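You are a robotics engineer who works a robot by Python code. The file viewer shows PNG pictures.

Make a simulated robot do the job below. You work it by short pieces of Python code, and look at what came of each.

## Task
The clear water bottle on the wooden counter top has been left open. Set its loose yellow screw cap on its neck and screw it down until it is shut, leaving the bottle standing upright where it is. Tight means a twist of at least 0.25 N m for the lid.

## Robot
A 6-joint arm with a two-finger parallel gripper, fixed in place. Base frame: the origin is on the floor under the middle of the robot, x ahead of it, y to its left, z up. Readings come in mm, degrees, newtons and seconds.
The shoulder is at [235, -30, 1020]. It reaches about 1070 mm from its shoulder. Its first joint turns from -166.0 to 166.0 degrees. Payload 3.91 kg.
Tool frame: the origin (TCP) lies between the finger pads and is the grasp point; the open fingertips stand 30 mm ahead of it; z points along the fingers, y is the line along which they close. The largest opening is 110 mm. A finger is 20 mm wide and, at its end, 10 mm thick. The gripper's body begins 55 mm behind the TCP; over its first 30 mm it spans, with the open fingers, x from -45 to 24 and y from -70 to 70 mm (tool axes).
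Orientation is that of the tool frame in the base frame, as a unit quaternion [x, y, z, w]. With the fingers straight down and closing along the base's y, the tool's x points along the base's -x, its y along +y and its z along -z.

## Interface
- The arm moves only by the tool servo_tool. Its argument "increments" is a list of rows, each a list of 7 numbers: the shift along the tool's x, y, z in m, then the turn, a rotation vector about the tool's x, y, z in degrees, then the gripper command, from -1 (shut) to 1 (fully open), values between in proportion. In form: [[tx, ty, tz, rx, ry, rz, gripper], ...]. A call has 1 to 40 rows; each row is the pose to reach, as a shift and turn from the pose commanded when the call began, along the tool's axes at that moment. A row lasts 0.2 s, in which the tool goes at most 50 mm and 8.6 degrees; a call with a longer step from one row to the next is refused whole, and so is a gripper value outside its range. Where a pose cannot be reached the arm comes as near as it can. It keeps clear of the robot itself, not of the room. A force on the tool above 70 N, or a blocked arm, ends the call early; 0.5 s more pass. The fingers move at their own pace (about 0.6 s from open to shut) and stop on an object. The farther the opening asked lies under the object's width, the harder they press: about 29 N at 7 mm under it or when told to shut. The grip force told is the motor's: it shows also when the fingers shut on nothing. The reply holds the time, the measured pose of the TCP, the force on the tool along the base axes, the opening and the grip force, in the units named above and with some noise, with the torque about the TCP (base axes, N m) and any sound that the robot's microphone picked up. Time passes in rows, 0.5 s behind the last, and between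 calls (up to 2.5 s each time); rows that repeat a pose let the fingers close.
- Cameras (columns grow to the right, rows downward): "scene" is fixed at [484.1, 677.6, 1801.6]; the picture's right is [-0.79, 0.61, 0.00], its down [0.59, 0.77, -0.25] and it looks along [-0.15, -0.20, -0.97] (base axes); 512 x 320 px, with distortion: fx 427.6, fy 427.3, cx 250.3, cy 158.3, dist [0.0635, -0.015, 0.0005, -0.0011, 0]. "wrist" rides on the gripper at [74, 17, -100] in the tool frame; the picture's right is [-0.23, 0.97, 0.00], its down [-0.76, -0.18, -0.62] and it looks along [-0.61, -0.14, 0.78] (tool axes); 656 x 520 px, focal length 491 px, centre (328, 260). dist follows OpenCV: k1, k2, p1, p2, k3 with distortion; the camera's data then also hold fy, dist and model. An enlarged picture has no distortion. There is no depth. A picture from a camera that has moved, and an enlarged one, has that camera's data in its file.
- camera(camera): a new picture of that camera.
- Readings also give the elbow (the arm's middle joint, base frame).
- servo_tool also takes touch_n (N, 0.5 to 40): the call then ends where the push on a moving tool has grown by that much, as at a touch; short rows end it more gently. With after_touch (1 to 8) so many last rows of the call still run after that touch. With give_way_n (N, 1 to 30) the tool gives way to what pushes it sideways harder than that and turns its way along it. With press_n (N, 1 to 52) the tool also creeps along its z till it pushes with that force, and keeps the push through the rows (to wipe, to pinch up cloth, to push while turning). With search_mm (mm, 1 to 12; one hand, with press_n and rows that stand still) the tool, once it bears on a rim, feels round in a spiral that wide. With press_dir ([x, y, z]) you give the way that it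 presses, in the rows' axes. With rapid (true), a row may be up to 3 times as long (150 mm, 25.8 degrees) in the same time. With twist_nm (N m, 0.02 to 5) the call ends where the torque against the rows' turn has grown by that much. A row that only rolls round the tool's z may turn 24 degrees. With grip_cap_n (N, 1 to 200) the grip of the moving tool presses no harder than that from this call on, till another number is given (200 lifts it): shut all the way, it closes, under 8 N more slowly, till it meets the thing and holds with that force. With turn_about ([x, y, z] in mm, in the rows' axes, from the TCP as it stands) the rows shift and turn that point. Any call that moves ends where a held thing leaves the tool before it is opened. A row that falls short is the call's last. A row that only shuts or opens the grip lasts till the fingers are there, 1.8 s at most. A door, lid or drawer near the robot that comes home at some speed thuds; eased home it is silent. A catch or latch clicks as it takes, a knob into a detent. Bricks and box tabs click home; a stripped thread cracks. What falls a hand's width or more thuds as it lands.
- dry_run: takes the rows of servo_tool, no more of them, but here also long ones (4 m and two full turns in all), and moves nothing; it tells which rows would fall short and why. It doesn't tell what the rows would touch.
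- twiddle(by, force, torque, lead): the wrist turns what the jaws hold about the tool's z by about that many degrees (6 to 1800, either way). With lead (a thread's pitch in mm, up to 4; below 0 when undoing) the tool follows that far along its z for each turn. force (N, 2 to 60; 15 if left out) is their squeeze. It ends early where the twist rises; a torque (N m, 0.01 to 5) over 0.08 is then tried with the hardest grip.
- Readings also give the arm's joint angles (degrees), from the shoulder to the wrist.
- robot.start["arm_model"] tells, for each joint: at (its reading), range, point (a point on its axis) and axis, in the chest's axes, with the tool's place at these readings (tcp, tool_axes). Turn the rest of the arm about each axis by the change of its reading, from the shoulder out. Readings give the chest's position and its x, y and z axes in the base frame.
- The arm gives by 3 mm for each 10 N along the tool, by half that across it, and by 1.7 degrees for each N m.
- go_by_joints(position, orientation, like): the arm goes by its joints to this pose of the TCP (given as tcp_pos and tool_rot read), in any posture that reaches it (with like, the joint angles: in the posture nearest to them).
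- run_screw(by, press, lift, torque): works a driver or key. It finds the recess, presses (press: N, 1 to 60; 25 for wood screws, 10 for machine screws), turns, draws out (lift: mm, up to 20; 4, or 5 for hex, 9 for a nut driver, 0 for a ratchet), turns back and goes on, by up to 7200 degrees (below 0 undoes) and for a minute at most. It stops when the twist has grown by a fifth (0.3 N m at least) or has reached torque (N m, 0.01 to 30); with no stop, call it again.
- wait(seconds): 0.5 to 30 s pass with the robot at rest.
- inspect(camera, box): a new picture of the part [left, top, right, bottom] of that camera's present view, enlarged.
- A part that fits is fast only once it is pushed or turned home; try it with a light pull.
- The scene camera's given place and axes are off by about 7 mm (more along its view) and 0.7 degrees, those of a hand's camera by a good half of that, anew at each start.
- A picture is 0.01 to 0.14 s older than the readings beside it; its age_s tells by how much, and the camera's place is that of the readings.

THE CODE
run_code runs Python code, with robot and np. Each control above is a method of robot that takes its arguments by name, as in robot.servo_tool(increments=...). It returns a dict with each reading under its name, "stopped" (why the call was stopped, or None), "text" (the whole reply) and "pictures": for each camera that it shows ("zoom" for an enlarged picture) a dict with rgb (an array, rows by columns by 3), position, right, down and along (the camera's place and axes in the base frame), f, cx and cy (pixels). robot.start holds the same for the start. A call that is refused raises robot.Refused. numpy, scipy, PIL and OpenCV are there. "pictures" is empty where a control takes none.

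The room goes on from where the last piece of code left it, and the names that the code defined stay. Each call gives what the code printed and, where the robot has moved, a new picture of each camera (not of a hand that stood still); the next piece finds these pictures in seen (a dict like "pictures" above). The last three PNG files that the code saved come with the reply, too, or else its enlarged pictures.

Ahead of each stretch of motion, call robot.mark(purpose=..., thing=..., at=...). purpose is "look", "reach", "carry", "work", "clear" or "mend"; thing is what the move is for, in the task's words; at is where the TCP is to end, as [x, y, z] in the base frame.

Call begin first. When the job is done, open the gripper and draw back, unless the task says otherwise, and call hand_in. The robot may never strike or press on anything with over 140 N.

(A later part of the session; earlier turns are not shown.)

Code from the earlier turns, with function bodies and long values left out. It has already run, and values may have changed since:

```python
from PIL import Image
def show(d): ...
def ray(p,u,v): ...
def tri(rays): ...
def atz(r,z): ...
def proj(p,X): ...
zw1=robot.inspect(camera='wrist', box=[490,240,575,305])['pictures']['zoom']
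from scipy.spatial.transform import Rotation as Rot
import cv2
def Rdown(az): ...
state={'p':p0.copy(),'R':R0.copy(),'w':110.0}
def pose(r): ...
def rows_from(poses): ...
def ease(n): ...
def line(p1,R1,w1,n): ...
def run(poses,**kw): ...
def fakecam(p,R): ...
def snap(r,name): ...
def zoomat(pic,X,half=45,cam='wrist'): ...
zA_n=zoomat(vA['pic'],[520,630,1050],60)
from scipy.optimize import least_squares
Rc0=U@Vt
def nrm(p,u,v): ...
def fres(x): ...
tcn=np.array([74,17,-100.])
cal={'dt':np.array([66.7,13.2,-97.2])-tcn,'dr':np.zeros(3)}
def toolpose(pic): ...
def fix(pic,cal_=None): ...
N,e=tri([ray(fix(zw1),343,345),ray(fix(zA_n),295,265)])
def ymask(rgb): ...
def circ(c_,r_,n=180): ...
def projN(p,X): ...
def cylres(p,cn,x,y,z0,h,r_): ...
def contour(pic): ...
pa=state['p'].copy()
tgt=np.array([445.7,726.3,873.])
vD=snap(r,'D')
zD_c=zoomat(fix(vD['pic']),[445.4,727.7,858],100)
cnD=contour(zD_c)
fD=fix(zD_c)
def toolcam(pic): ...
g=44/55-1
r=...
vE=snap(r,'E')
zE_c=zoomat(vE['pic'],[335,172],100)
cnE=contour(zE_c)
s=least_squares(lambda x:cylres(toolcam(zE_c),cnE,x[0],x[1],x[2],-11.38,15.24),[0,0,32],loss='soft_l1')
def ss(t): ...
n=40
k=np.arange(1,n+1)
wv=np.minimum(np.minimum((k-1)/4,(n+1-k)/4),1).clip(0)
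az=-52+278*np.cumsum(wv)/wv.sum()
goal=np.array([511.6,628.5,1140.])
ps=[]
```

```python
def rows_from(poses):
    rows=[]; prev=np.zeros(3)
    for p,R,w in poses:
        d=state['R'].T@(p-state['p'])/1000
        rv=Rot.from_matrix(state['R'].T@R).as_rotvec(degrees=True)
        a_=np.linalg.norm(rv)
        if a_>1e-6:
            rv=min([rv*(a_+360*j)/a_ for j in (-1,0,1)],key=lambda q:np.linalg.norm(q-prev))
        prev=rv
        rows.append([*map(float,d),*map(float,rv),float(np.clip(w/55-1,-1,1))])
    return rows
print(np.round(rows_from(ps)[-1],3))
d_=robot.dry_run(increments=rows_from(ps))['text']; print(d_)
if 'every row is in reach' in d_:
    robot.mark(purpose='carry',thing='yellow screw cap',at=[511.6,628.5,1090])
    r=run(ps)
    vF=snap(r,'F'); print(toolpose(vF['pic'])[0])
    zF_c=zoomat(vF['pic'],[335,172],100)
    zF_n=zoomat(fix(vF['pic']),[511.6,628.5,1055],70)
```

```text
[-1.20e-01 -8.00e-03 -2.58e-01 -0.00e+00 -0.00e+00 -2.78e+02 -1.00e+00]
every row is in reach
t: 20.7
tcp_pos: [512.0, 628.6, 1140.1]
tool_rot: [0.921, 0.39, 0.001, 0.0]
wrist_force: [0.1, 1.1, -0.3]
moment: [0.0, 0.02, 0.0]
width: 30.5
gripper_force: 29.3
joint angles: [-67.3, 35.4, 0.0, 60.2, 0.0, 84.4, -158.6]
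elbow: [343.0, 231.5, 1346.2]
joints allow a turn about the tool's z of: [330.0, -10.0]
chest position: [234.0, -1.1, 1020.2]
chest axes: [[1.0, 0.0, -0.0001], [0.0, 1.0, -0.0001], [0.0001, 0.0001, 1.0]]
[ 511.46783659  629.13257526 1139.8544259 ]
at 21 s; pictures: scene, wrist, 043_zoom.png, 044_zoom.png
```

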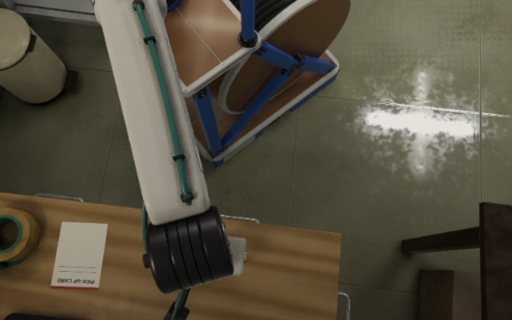

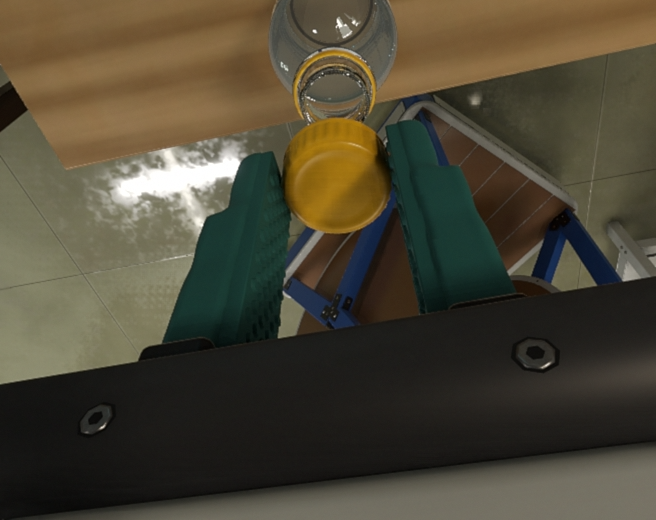

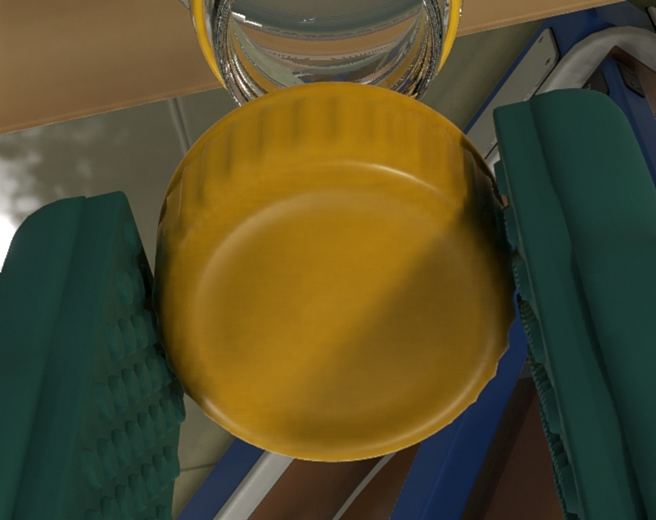

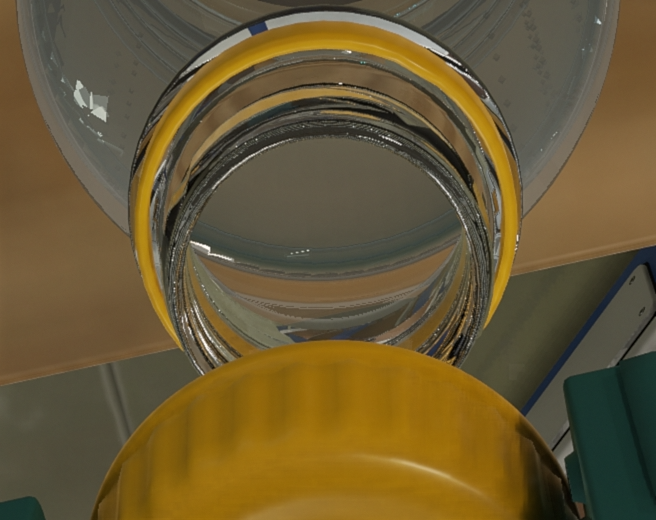

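```python
def overlay(pic,circles,name,scale=2):
    im=cv2.resize(pic['rgb'],None,fx=scale,fy=scale,interpolation=cv2.INTER_CUBIC).copy()
    for c_,r_,col in circles:
        P=projN(pic,circ(c_,r_,72))
        for u,v in P: cv2.circle(im,(int(round((u+.5)*scale-.5)),int(round((v+.5)*scale-.5))),2,col,-1)
    Image.fromarray(im).save(name)
for p_,nm in ((zF_n,'oF.png'),(zA_n,'oA.png'),(zw1,'o0.png')):
    overlay(fix(p_),[(N,12.8,(255,0,0)),(N-[0,0,14],15.5,(0,255,0))],nm)
```

```text
at 21 s; pictures: oF.png, oA.png, o0.png
```

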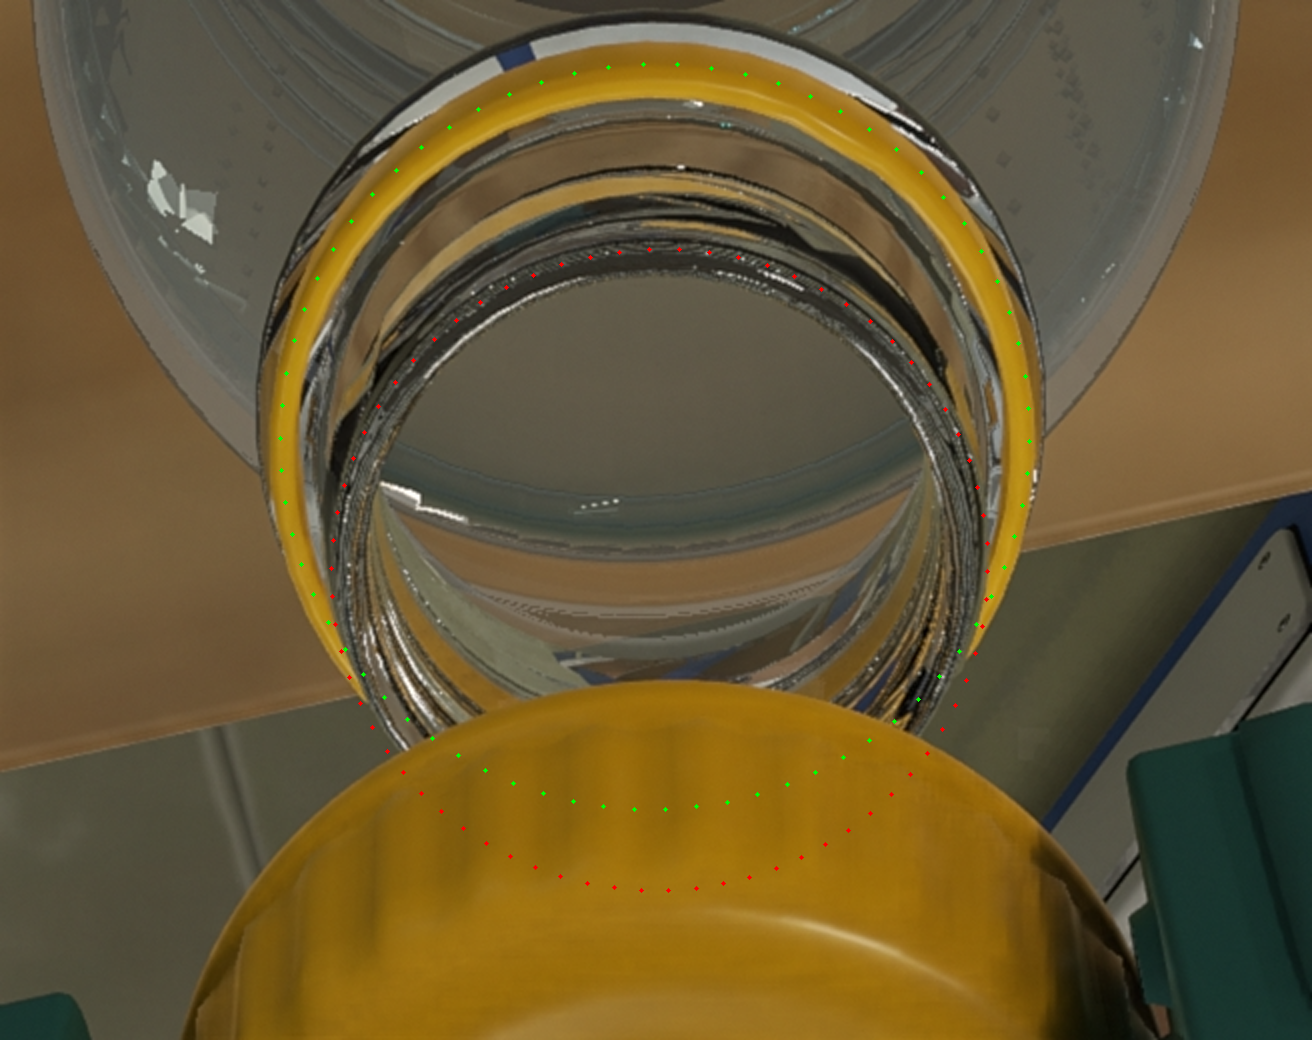

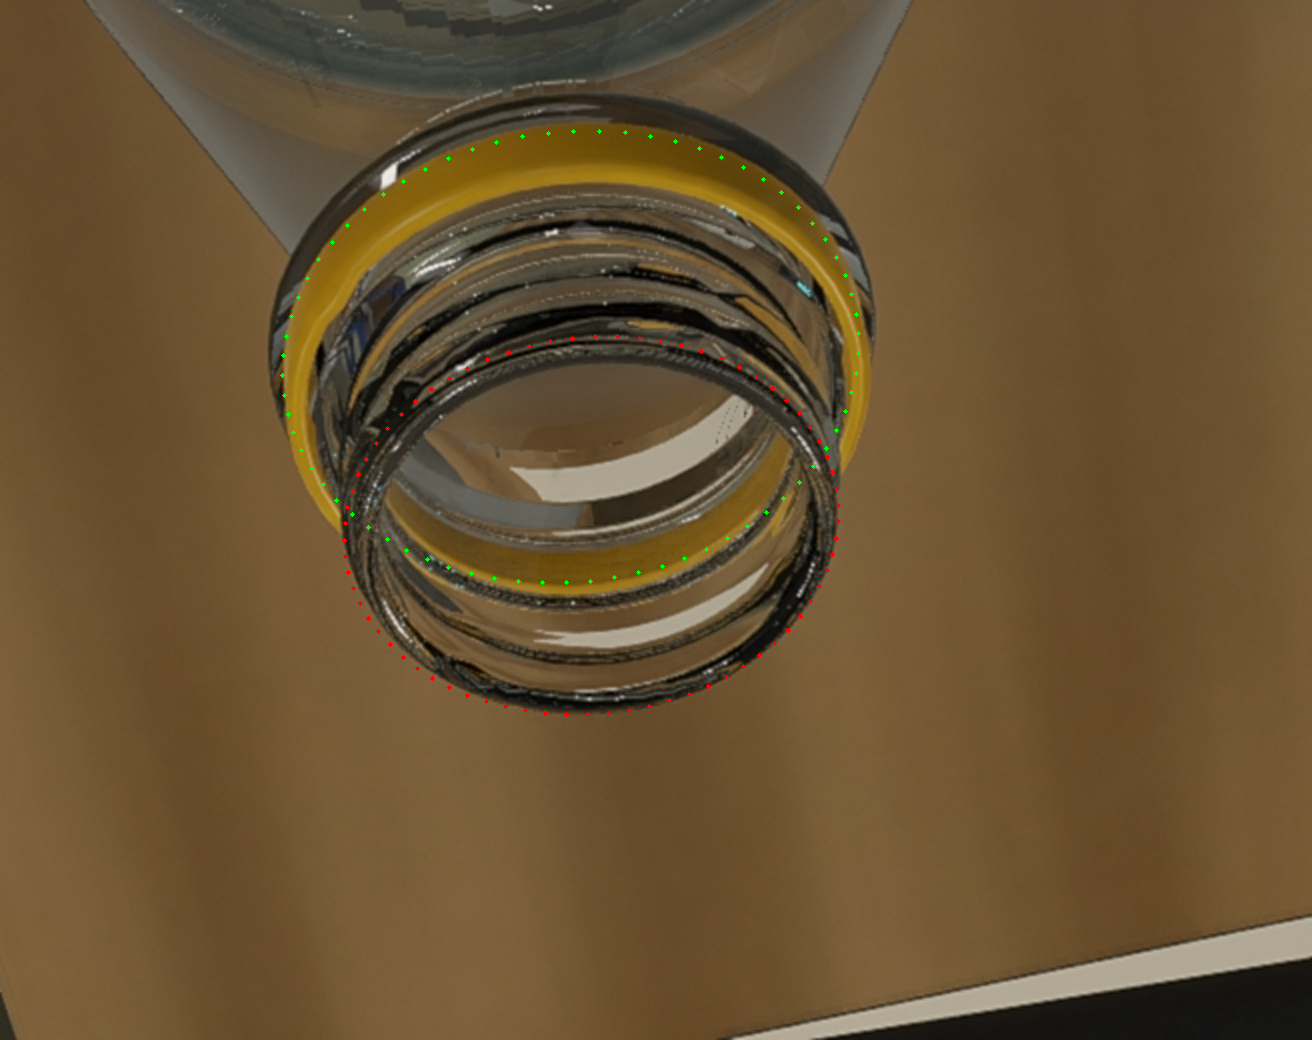

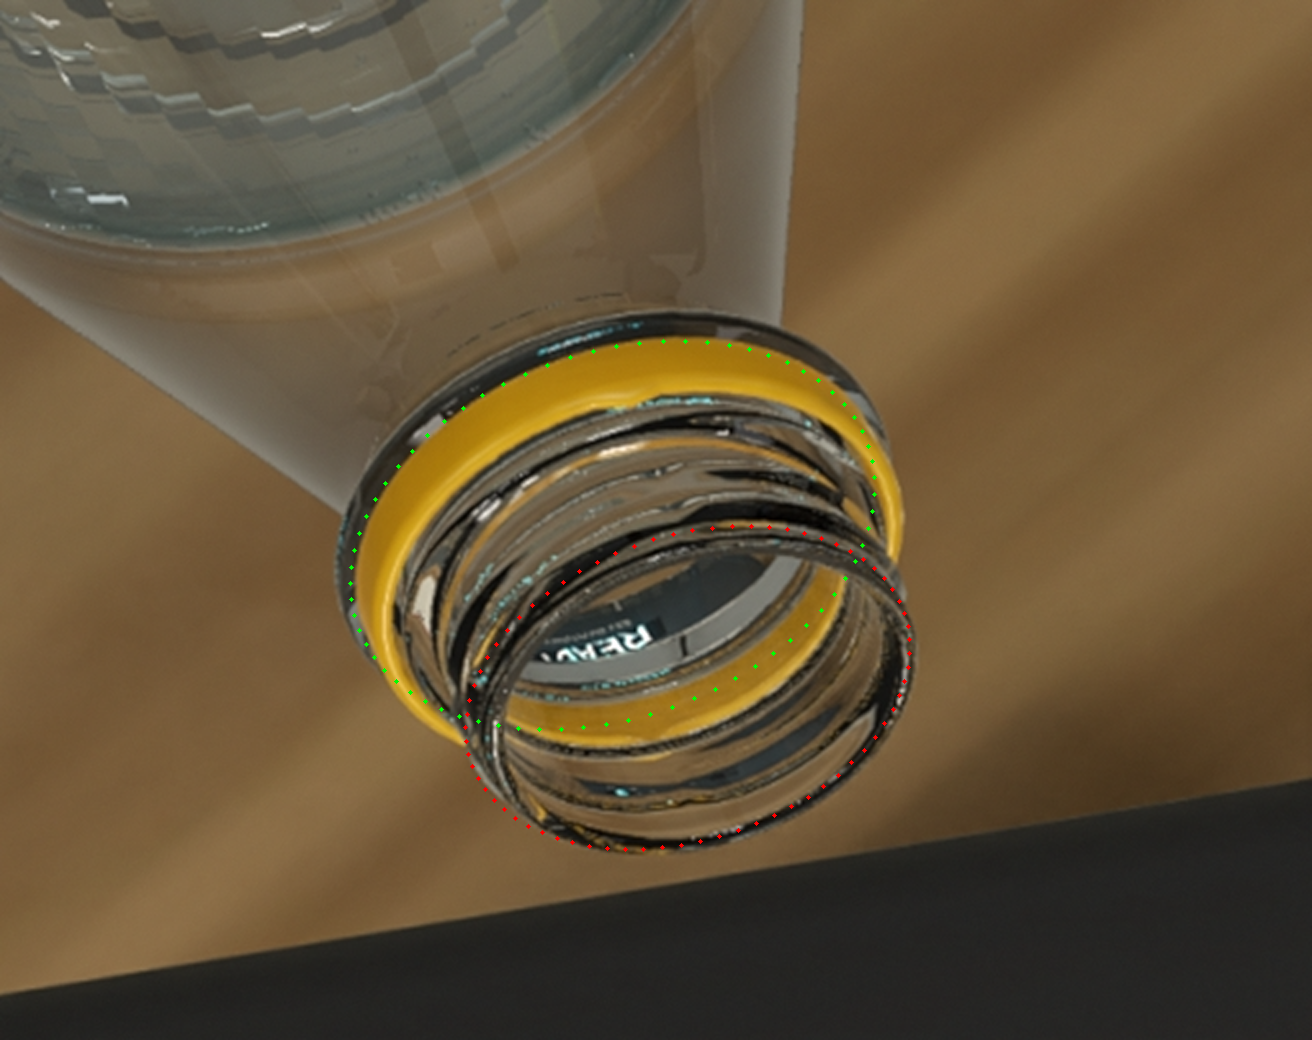

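```python
pts=np.array([(660,240),(335,560),(983,555),(405,748),(920,735),(362,690),(968,650),(480,292),(840,290)])/2
tcF=toolcam(zF_n)
for zt in (77,78,79,80):
    Q=np.array([atz(ray(tcF,u,v),zt)[:2] for u,v in pts])
    s=least_squares(lambda x:np.linalg.norm(Q-x[:2],axis=1)-x[2],[0,0,12.5]); print(zt,s.x.round(2),s.fun.round(2))
print('tool z in base',pose(r)[1][:,2], toolpose(vF['pic'])[1][:,2])
print('N in tool',toolpose(vF['pic'])[1].T@(N-toolpose(vF['pic'])[0]))
```

```text
77 [ 0.6   0.63 12.51] [-0.08  0.02  0.03 -0.12 -0.08  0.12  0.07  0.01  0.02]
78 [ 0.22  0.56 12.59] [-0.08  0.02  0.03 -0.12 -0.08  0.12  0.07  0.01  0.02]
79 [-0.16  0.49 12.66] [-0.08  0.02  0.03 -0.12 -0.08  0.13  0.07  0.01  0.02]
80 [-0.54  0.42 12.73] [-0.08  0.02  0.03 -0.12 -0.08  0.13  0.07  0.01  0.02]
tool z in base [ 1.84137025e-03  7.79733331e-04 -9.99998001e-01] [ 1.09054395e-03 -5.73618045e-04 -9.99999241e-01]
N in tool [-0.35657071  0.42693666 77.99668731]
at 21 s; pictures: none, as the robot has not moved
```

```python
R_=state['R']
r=run(line(state['p']+R_@np.array([0.4,0.5,41.]),R_,0,6))
vG=snap(r,'G'); print(toolpose(vG['pic'])[0])
zG=zoomat(vG['pic'],[335,150],100)
pG,RG=toolpose(vG['pic']); Nt=RG.T@(N-pG); print(Nt)
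overlay(toolcam(zG),[([-0.34,0.07,Nt[2]],12.6,(255,0,0)),([-0.34,0.07,Nt[2]+14],15.5,(0,255,0)),([-0.34,0.07,31.86],15.24,(0,0,255))],'oG.png')
```

```text
t: 22.1
tcp_pos: [512.1, 630.6, 1098.1]
tool_rot: [0.921, 0.389, 0.001, 0.0]
wrist_force: [0.1, 0.1, 0.3]
moment: [-0.02, 0.0, -0.02]
width: 30.5
gripper_force: 28.8
joint angles: [-67.3, 35.9, 0.0, 64.9, 0.0, 79.2, -158.5]
elbow: [344.1, 234.5, 1340.4]
joints allow a turn about the tool's z of: [330.0, -10.0]
chest position: [234.0, -1.0, 1020.2]
chest axes: [[1.0, 0.0, -0.0001], [0.0, 1.0, -0.0002], [0.0001, 0.0002, 1.0]]
[ 511.5961441   628.64960776 1098.41518212]
[-0.05730801  0.06343263 36.55708639]
at 22 s; pictures: scene, wrist, oG.png
```

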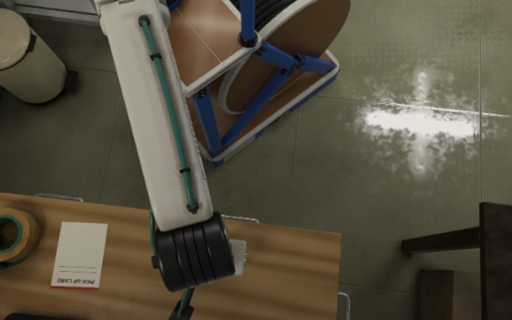

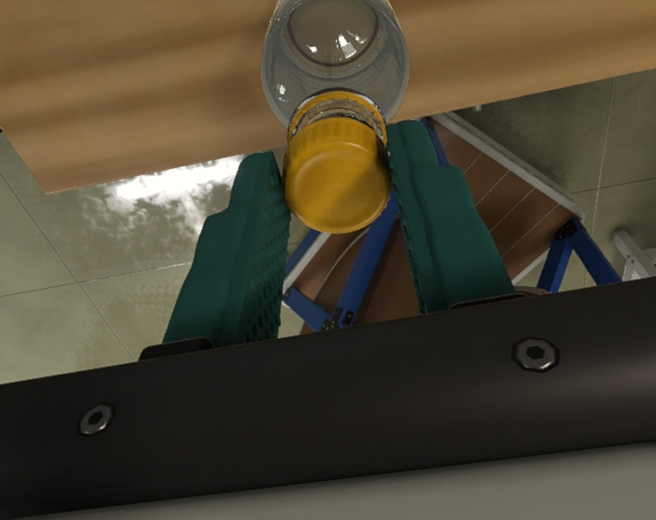

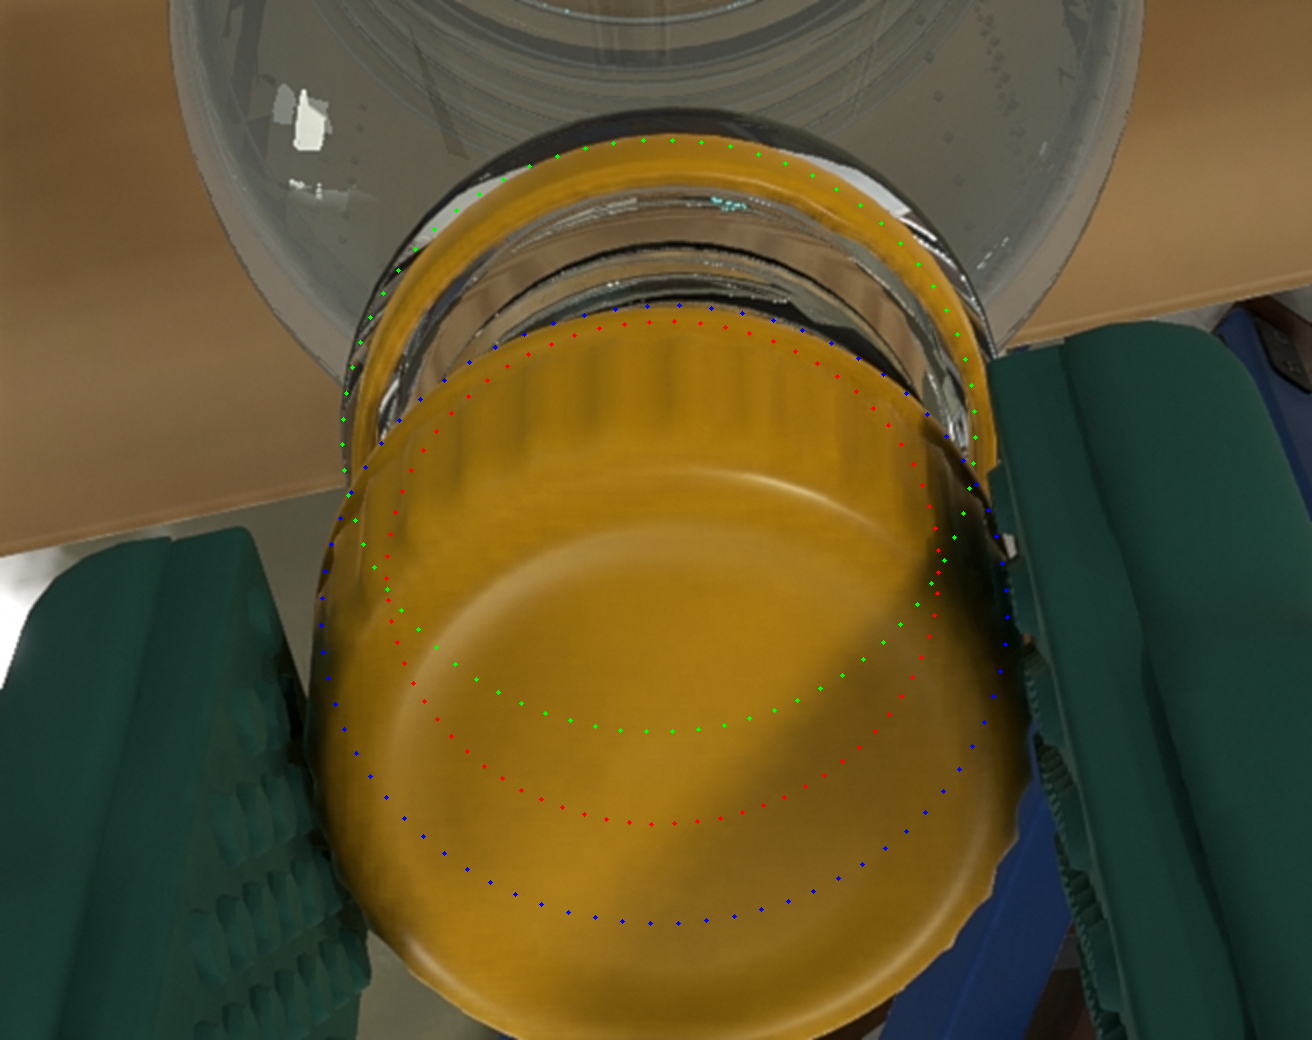

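```python
pa=state['p'].copy()
ps=[(pa+R_@np.array([0,0.6*min(1,k/2),1.3*k]),R_,0) for k in range(1,15)]
r=run(ps,touch_n=3)
vH=snap(r,'H'); print(toolpose(vH['pic'])[0])
zH=zoomat(vH['pic'],[335,150],100)
pG,RG=toolpose(vH['pic']); Nt=RG.T@(N-pG); print(Nt)
overlay(toolcam(zH),[([-0.34,0.07,Nt[2]+14],15.5,(0,255,0)),([-0.34,0.07,31.86],15.24,(0,0,255))],'oH.png')
```

```text
t: 24.5
tcp_pos: [511.9, 629.5, 1088.0]
tool_rot: [0.921, 0.389, 0.0, 0.0]
wrist_force: [0.0, -0.5, 0.0]
moment: [-0.01, 0.04, -0.01]
width: 30.5
gripper_force: 28.5
joint angles: [-67.2, 36.0, 0.0, 66.1, 0.0, 78.0, -158.6]
elbow: [344.4, 235.0, 1344.9]
joints allow a turn about the tool's z of: [330.0, -10.0]
chest position: [234.0, -1.0, 1020.2]
chest axes: [[1.0, 0.0, -0.0001], [0.0, 1.0, -0.0001], [0.0001, 0.0001, 1.0]]
stopped in row 9: the force on the tool changed by as much as was asked; the commanded pose now lies on the row's line, as far along as the tool got
[ 511.63252803  628.18096538 1088.70663985]
[ 0.27190905 -0.23185952 26.84842073]
at 24 s; pictures: scene, wrist, oH.png
```

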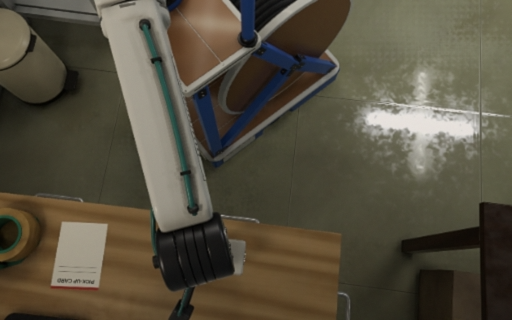

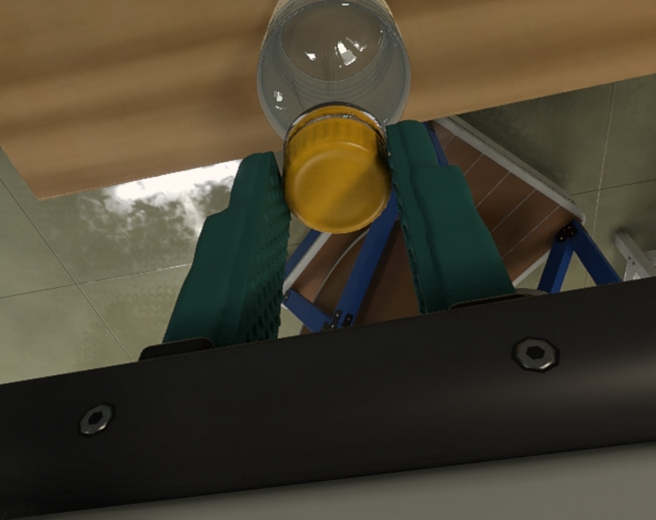

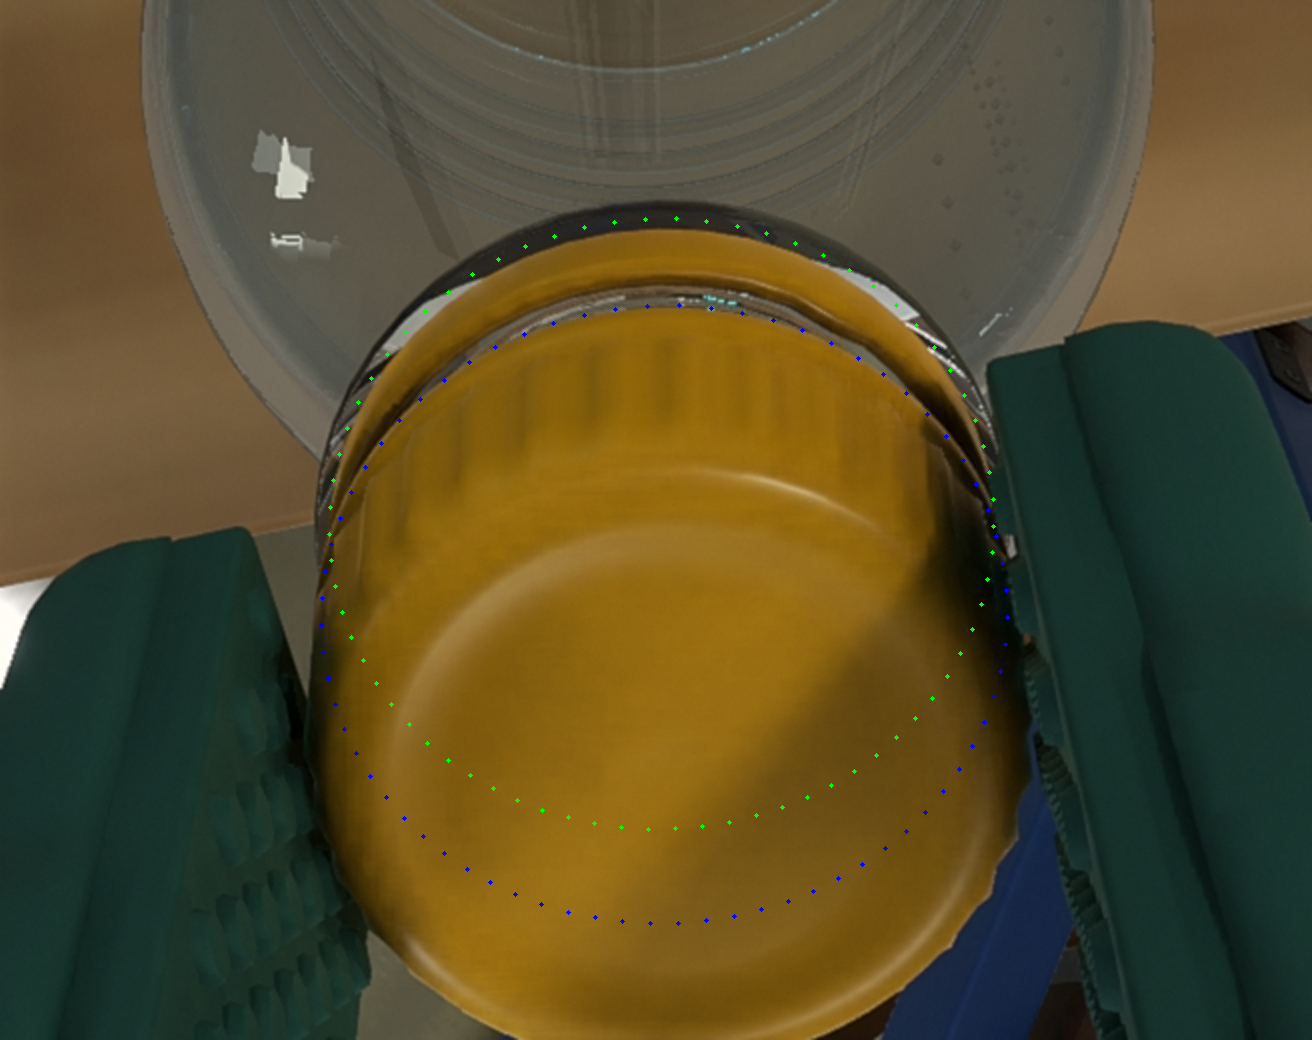

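```python
robot.mark(purpose='work',thing='yellow screw cap',at=[511.6,628.5,1085])
ang=np.cumsum([0,3,6,9]+[10]*29+[9,6,2]); print(ang[-1],len(ang))
r=robot.servo_tool(increments=[[0,0,0,0,0,float(a_),-1] for a_ in ang],press_n=10,twist_nm=0.14)
print(r['text'])
vI=snap(r,'I'); print(toolpose(vI['pic'])[0])
zI=zoomat(vI['pic'],[335,150],100)
pG,RG=toolpose(vI['pic']); Nt=RG.T@(N-pG); print(Nt)
overlay(toolcam(zI),[([-0.34,0.07,Nt[2]+14],15.5,(0,255,0)),([-0.34,0.07,31.86],15.24,(0,0,255))],'oI.png')
```

```text
325 36
t: 33.7
tcp_pos: [513.3, 629.0, 1086.6]
tool_rot: [0.759, 0.651, 0.002, 0.0]
wrist_force: [0.5, -2.1, 11.5]
moment: [-0.27, -0.12, 0.06]
width: 30.5
gripper_force: 28.8
joint angles: [-67.2, 36.0, 0.0, 66.6, -0.2, 77.3, 166.0]
elbow: [344.4, 235.0, 1344.9]
joints allow a turn about the tool's z of: [0.0, -330.0]
chest position: [233.9, -1.3, 1020.2]
chest axes: [[1.0, -0.0001, 0.0], [0.0001, 1.0, 0.0002], [0.0, -0.0002, 1.0]]
[ 512.54473193  627.58991314 1086.0148476 ]
[ 0.74739939 -1.13632356 24.15485636]
at 34 s; pictures: scene, wrist, oI.png
```

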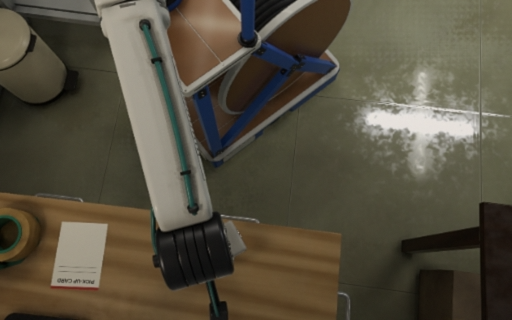

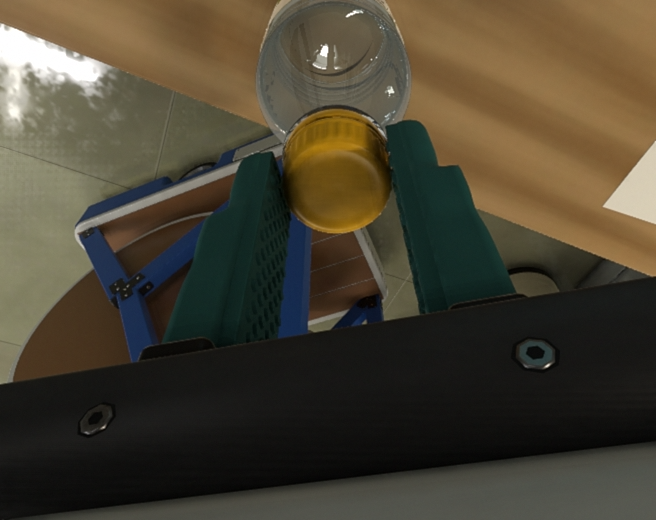

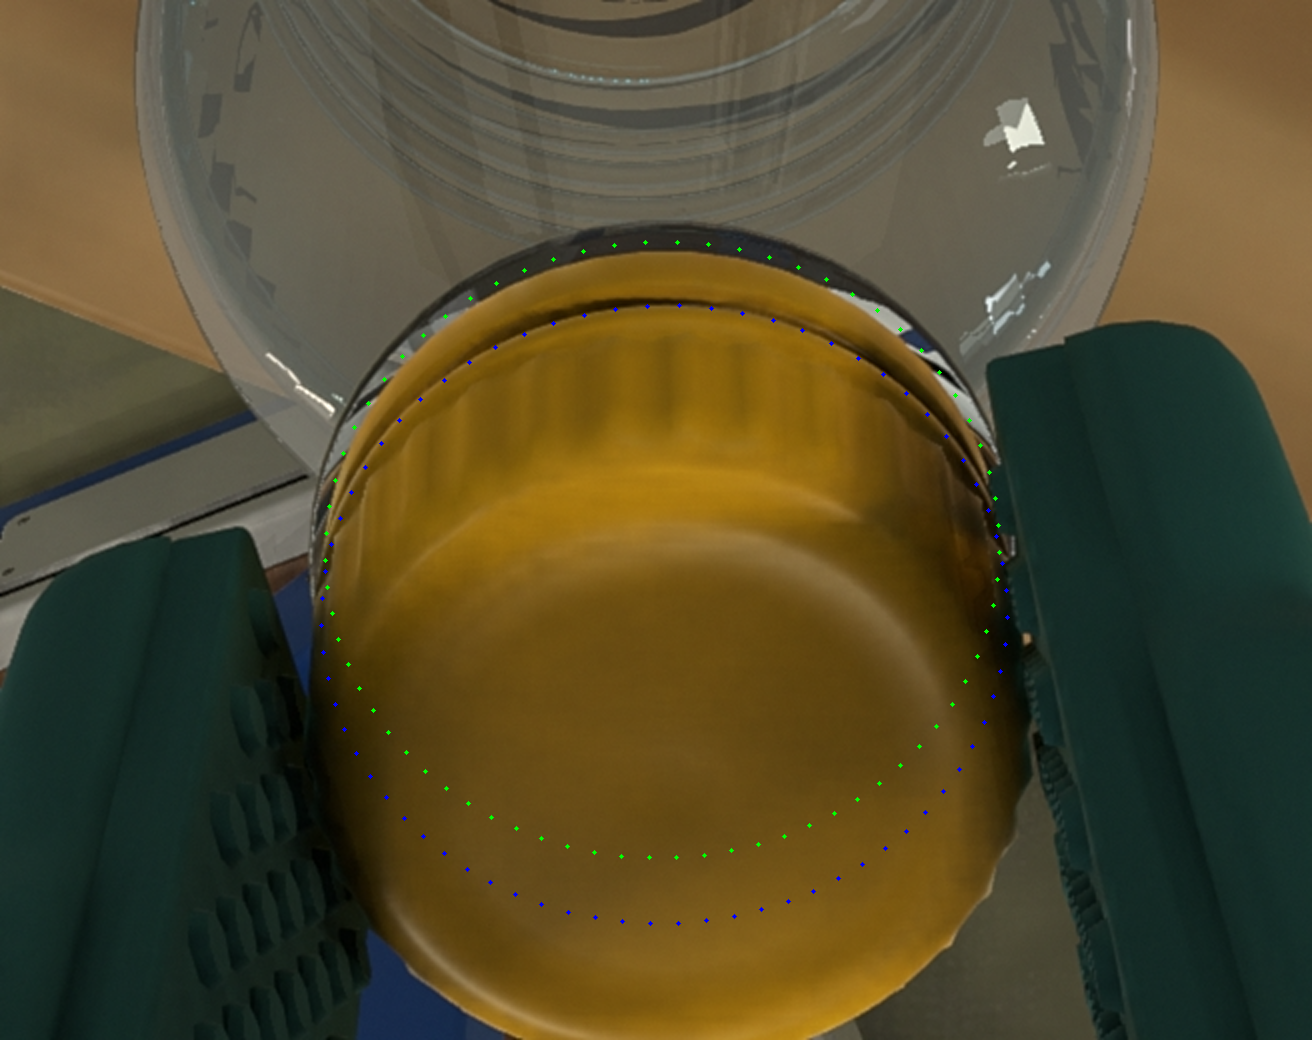

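```python
g=42/55-1
back=np.cumsum([6,14,20]+[22]*11+[18,11,4]); print(back[-1])
rows=[[0,0,-0.0018,0,0,0,-1],[0,0,-0.0032,0,0,0,-1],[0,0,-0.0032,0,0,0,g]]+[[0,0,-0.0032,0,0,-float(a_),g] for a_ in back]
r=robot.servo_tool(increments=rows)
print(r['text'])
vJ=snap(r,'J'); print(toolpose(vJ['pic'])[0])
zJ=zoomat(vJ['pic'],[335,150],100)
pG,RG=toolpose(vJ['pic']); Nt=RG.T@(N-pG); print(Nt)
overlay(toolcam(zJ),[([-0.34,0.07,Nt[2]+14],15.5,(0,255,0)),([-0.34,0.07,31.86],15.24,(0,0,255))],'oJ.png')
```

```text
315
t: 38.5
tcp_pos: [513.1, 628.3, 1084.1]
tool_rot: [0.951, 0.309, 0.001, 0.0]
wrist_force: [1.2, 0.3, 0.0]
moment: [-0.01, -0.03, -0.01]
width: 41.4
gripper_force: 0.1
joint angles: [-67.1, 35.9, 0.0, 66.9, 0.0, 77.1, -148.8]
elbow: [343.1, 234.6, 1344.6]
joints allow a turn about the tool's z of: [320.0, -20.0]
chest position: [234.0, -1.0, 1020.2]
chest axes: [[1.0, 0.0, -0.0001], [0.0, 1.0, -0.0002], [0.0001, 0.0002, 1.0]]
[ 512.35496701  628.42308758 1083.71112449]
[-0.57775243 -0.4540942  21.8534975 ]
at 39 s; pictures: scene, wrist, oJ.png
```

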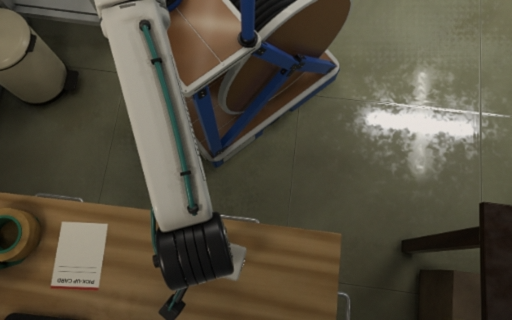

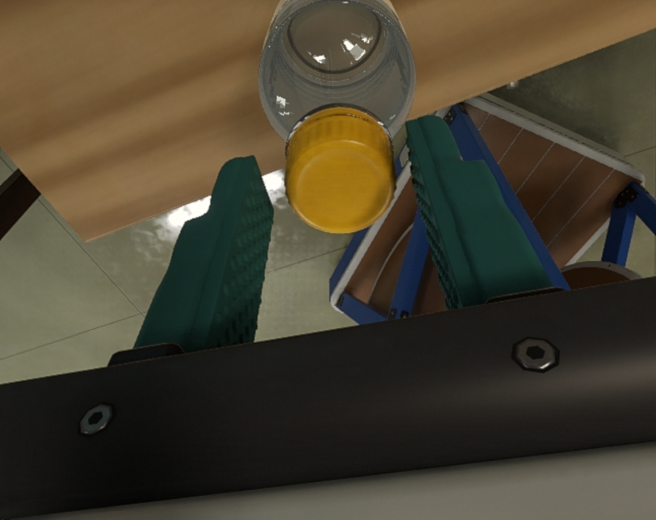

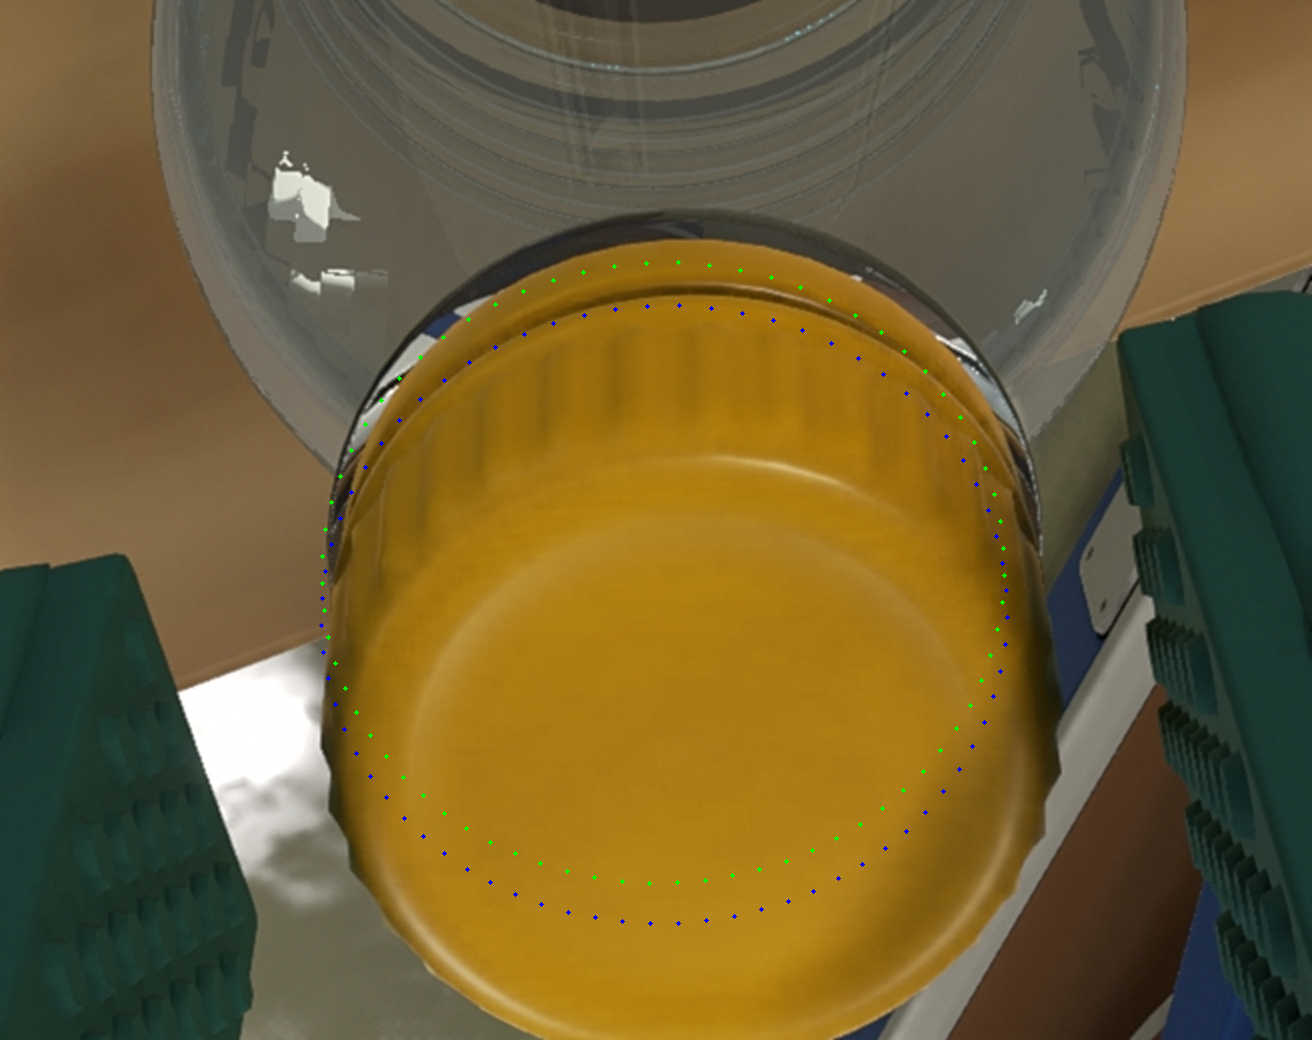

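```python
zJ2=zoomat(vJ['pic'],[335,172],100)
cnJ=contour(zJ2)
t=np.linspace(0,2*np.pi,72,endpoint=False); sel=np.sin(t)>-0.05
for nm,zz_,cc in (('E',zE_c,cnE),('J',zJ2,cnJ)):
    s=least_squares(lambda x:cylres(toolcam(zz_),cc,x[0],x[1],x[2],-11.38,15.24)[sel],[0,0,32],loss='soft_l1'); print(nm,'cap in tool',s.x.round(2),np.abs(s.fun).max())
    for zt in (29,29.5,30,30.5,31.86):
        s=least_squares(lambda x:cylres(toolcam(zz_),cc,x[0],x[1],zt,-11.38,15.24)[sel],[0,0],loss='soft_l1'); print('  ',zt,s.x.round(2),s.cost.round(1))
im=zJ2['rgb'].copy()
for u,v in cnJ.astype(int): im[v,u]=(255,0,0)
Image.fromarray(im).save('cap.png')
```

```text
E cap in tool [-3.89 -0.42 36.62] 5.318965469265223
   29 [1.64 0.62] 145.2
   29.5 [1.28 0.54] 134.0
   30 [0.92 0.47] 123.1
   30.5 [0.56 0.39] 112.4
   31.86 [-0.42  0.19] 84.3
J cap in tool [-1.99  0.77 33.89] 2.182884583181732
   29 [1.57 1.48] 86.2
   29.5 [1.21 1.41] 75.1
   30 [0.85 1.34] 64.3
   30.5 [0.49 1.27] 53.7
   31.86 [-0.5   1.07] 27.0
at 39 s; pictures: cap.png
```

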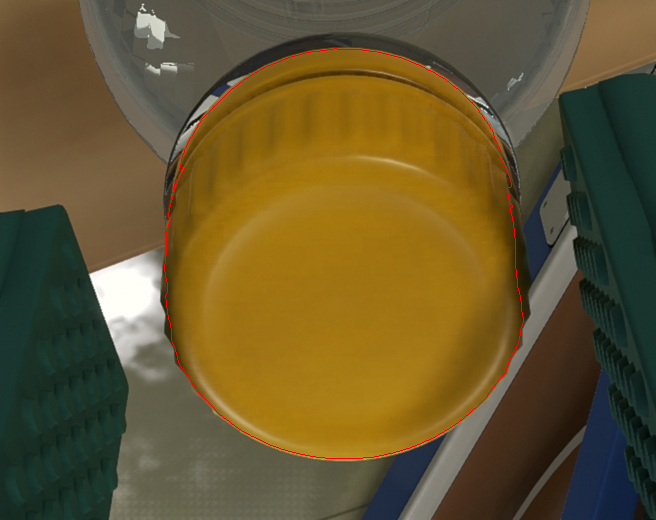

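```python
d=[0.0009,0.0013,-0.0019]
r=robot.servo_tool(increments=[[*d,0,0,0,g],[*d,0,0,0,-1],[*d,0,0,0,-1],[*d,0,0,0,-1]])
print(r['text'])
vK=snap(r,'K'); print(toolpose(vK['pic'])[0])
zK=zoomat(vK['pic'],[335,150],100)
pG,RG=toolpose(vK['pic']); Nt=RG.T@(N-pG); print(Nt)
overlay(toolcam(zK),[([-0.34,0.07,Nt[2]+14],15.5,(0,255,0)),([-0.34,0.07,31.86],15.24,(0,0,255))],'oK.png')
```

```text
t: 39.8
tcp_pos: [514.7, 628.2, 1085.1]
tool_rot: [0.951, 0.308, 0.002, 0.001]
wrist_force: [0.4, -0.7, 1.5]
mean force: [0.14, -0.63, 0.84]
moment: [-0.02, -0.01, 0.0]
width: 30.1
gripper_force: 29.0
joint angles: [-67.0, 35.9, 0.0, 66.6, 0.0, 77.3, -148.9]
elbow: [343.1, 234.6, 1344.6]
joints allow a turn about the tool's z of: [320.0, -20.0]
chest position: [234.0, -1.1, 1020.2]
chest axes: [[1.0, 0.0, -0.0001], [0.0, 1.0, -0.0001], [0.0001, 0.0001, 1.0]]
[ 514.16661947  627.553269   1085.42358094]
[-1.52208793 -2.25919681 23.56683547]
at 40 s; pictures: scene, wrist, oK.png
```

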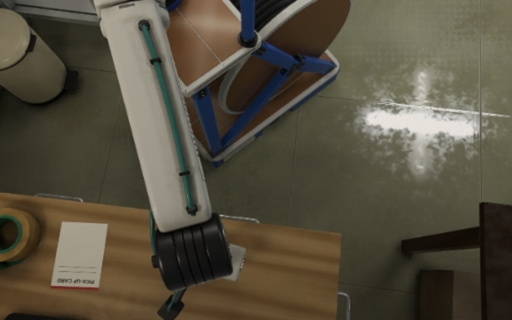

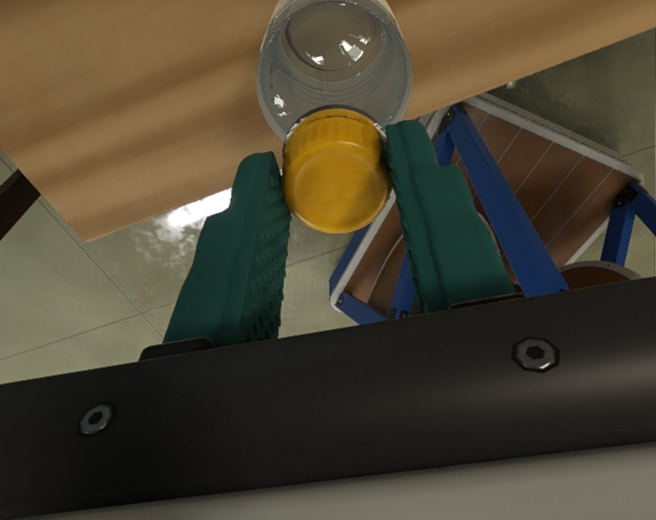

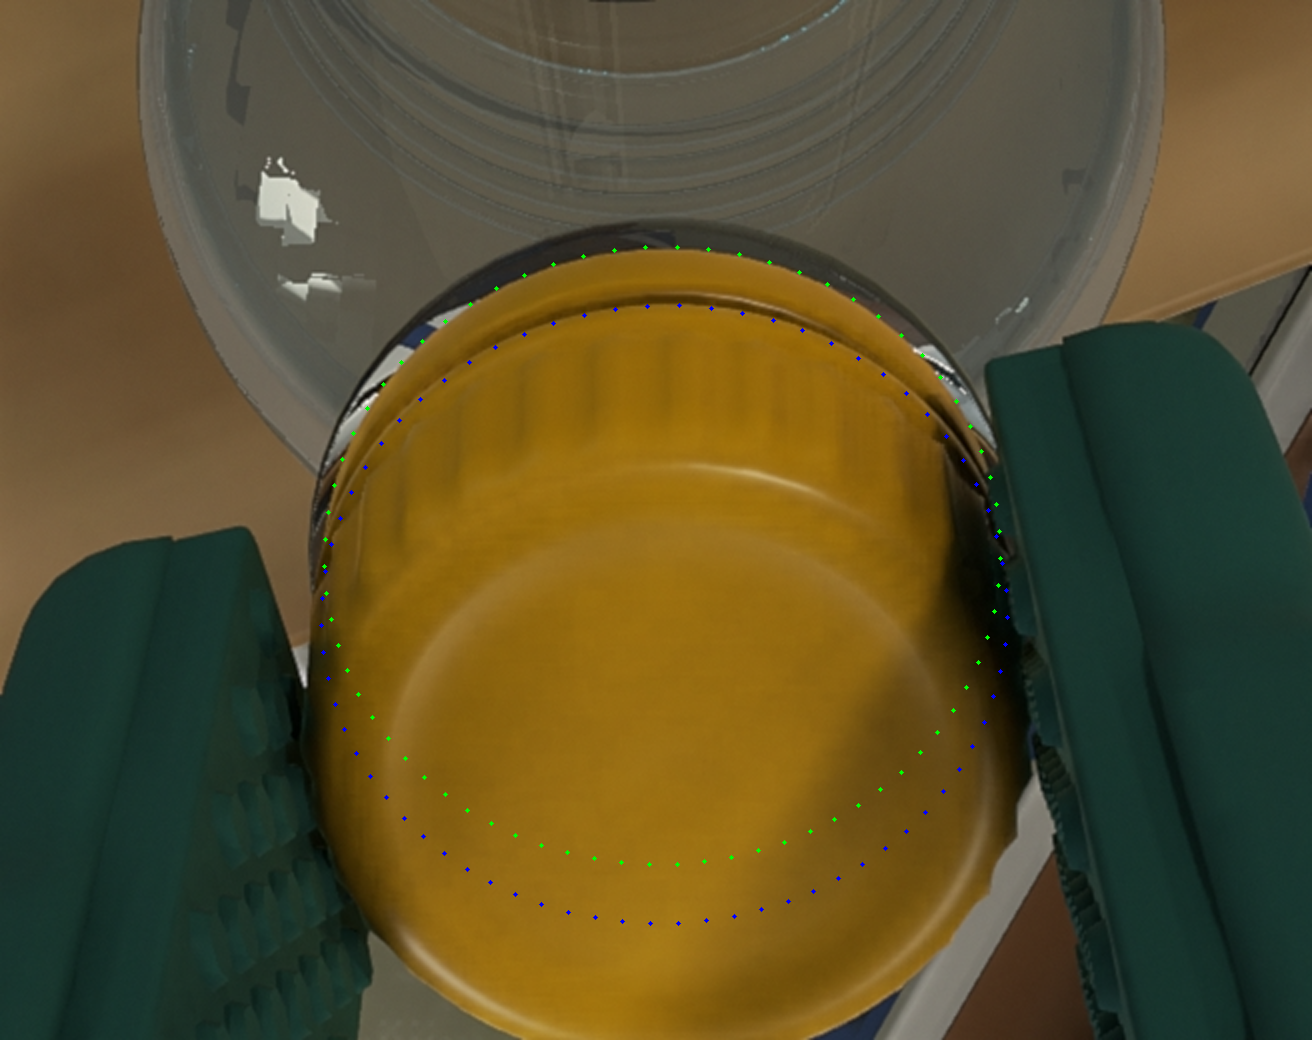

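```python
ang=np.cumsum([0,0,3,6]+[8]*35+[5]); print(ang[-1],len(ang))
r=robot.servo_tool(increments=[[0,0,0,0,0,float(a_),-1] for a_ in ang],press_n=20,twist_nm=0.2)
print(r['text'])
vL=snap(r,'L'); print(toolpose(vL['pic'])[0])
zL=zoomat(vL['pic'],[335,150],100)
pG,RG=toolpose(vL['pic']); Nt=RG.T@(N-pG); print(Nt)
overlay(toolcam(zL),[([-0.34,0.07,Nt[2]+14],15.5,(0,255,0)),([-0.34,0.07,31.86],15.24,(0,0,255))],'oL.png')
```

```text
294 40
t: 41.2
tcp_pos: [514.8, 628.2, 1085.1]
tool_rot: [0.957, 0.291, 0.004, -0.001]
wrist_force: [-0.6, 0.0, 0.3]
moment: [0.01, 0.01, 0.01]
width: 30.1
gripper_force: 28.6
joint angles: [-67.1, 35.8, 0.0, 66.9, -0.2, 77.0, -146.7]
elbow: [345.4, 232.3, 1344.6]
joints allow a turn about the tool's z of: [310.0, -20.0]
chest position: [234.0, -1.0, 1020.2]
chest axes: [[1.0, 0.0, -0.0001], [0.0, 1.0, -0.0001], [0.0001, 0.0001, 1.0]]
stopped in row 5: the torque grew by the amount asked; the commanded pose is now the measured one
[ 513.64318773  626.63658245 1085.47810455]
[-0.76749153 -2.67957629 23.61905165]
at 41 s; pictures: scene, wrist, oL.png
```

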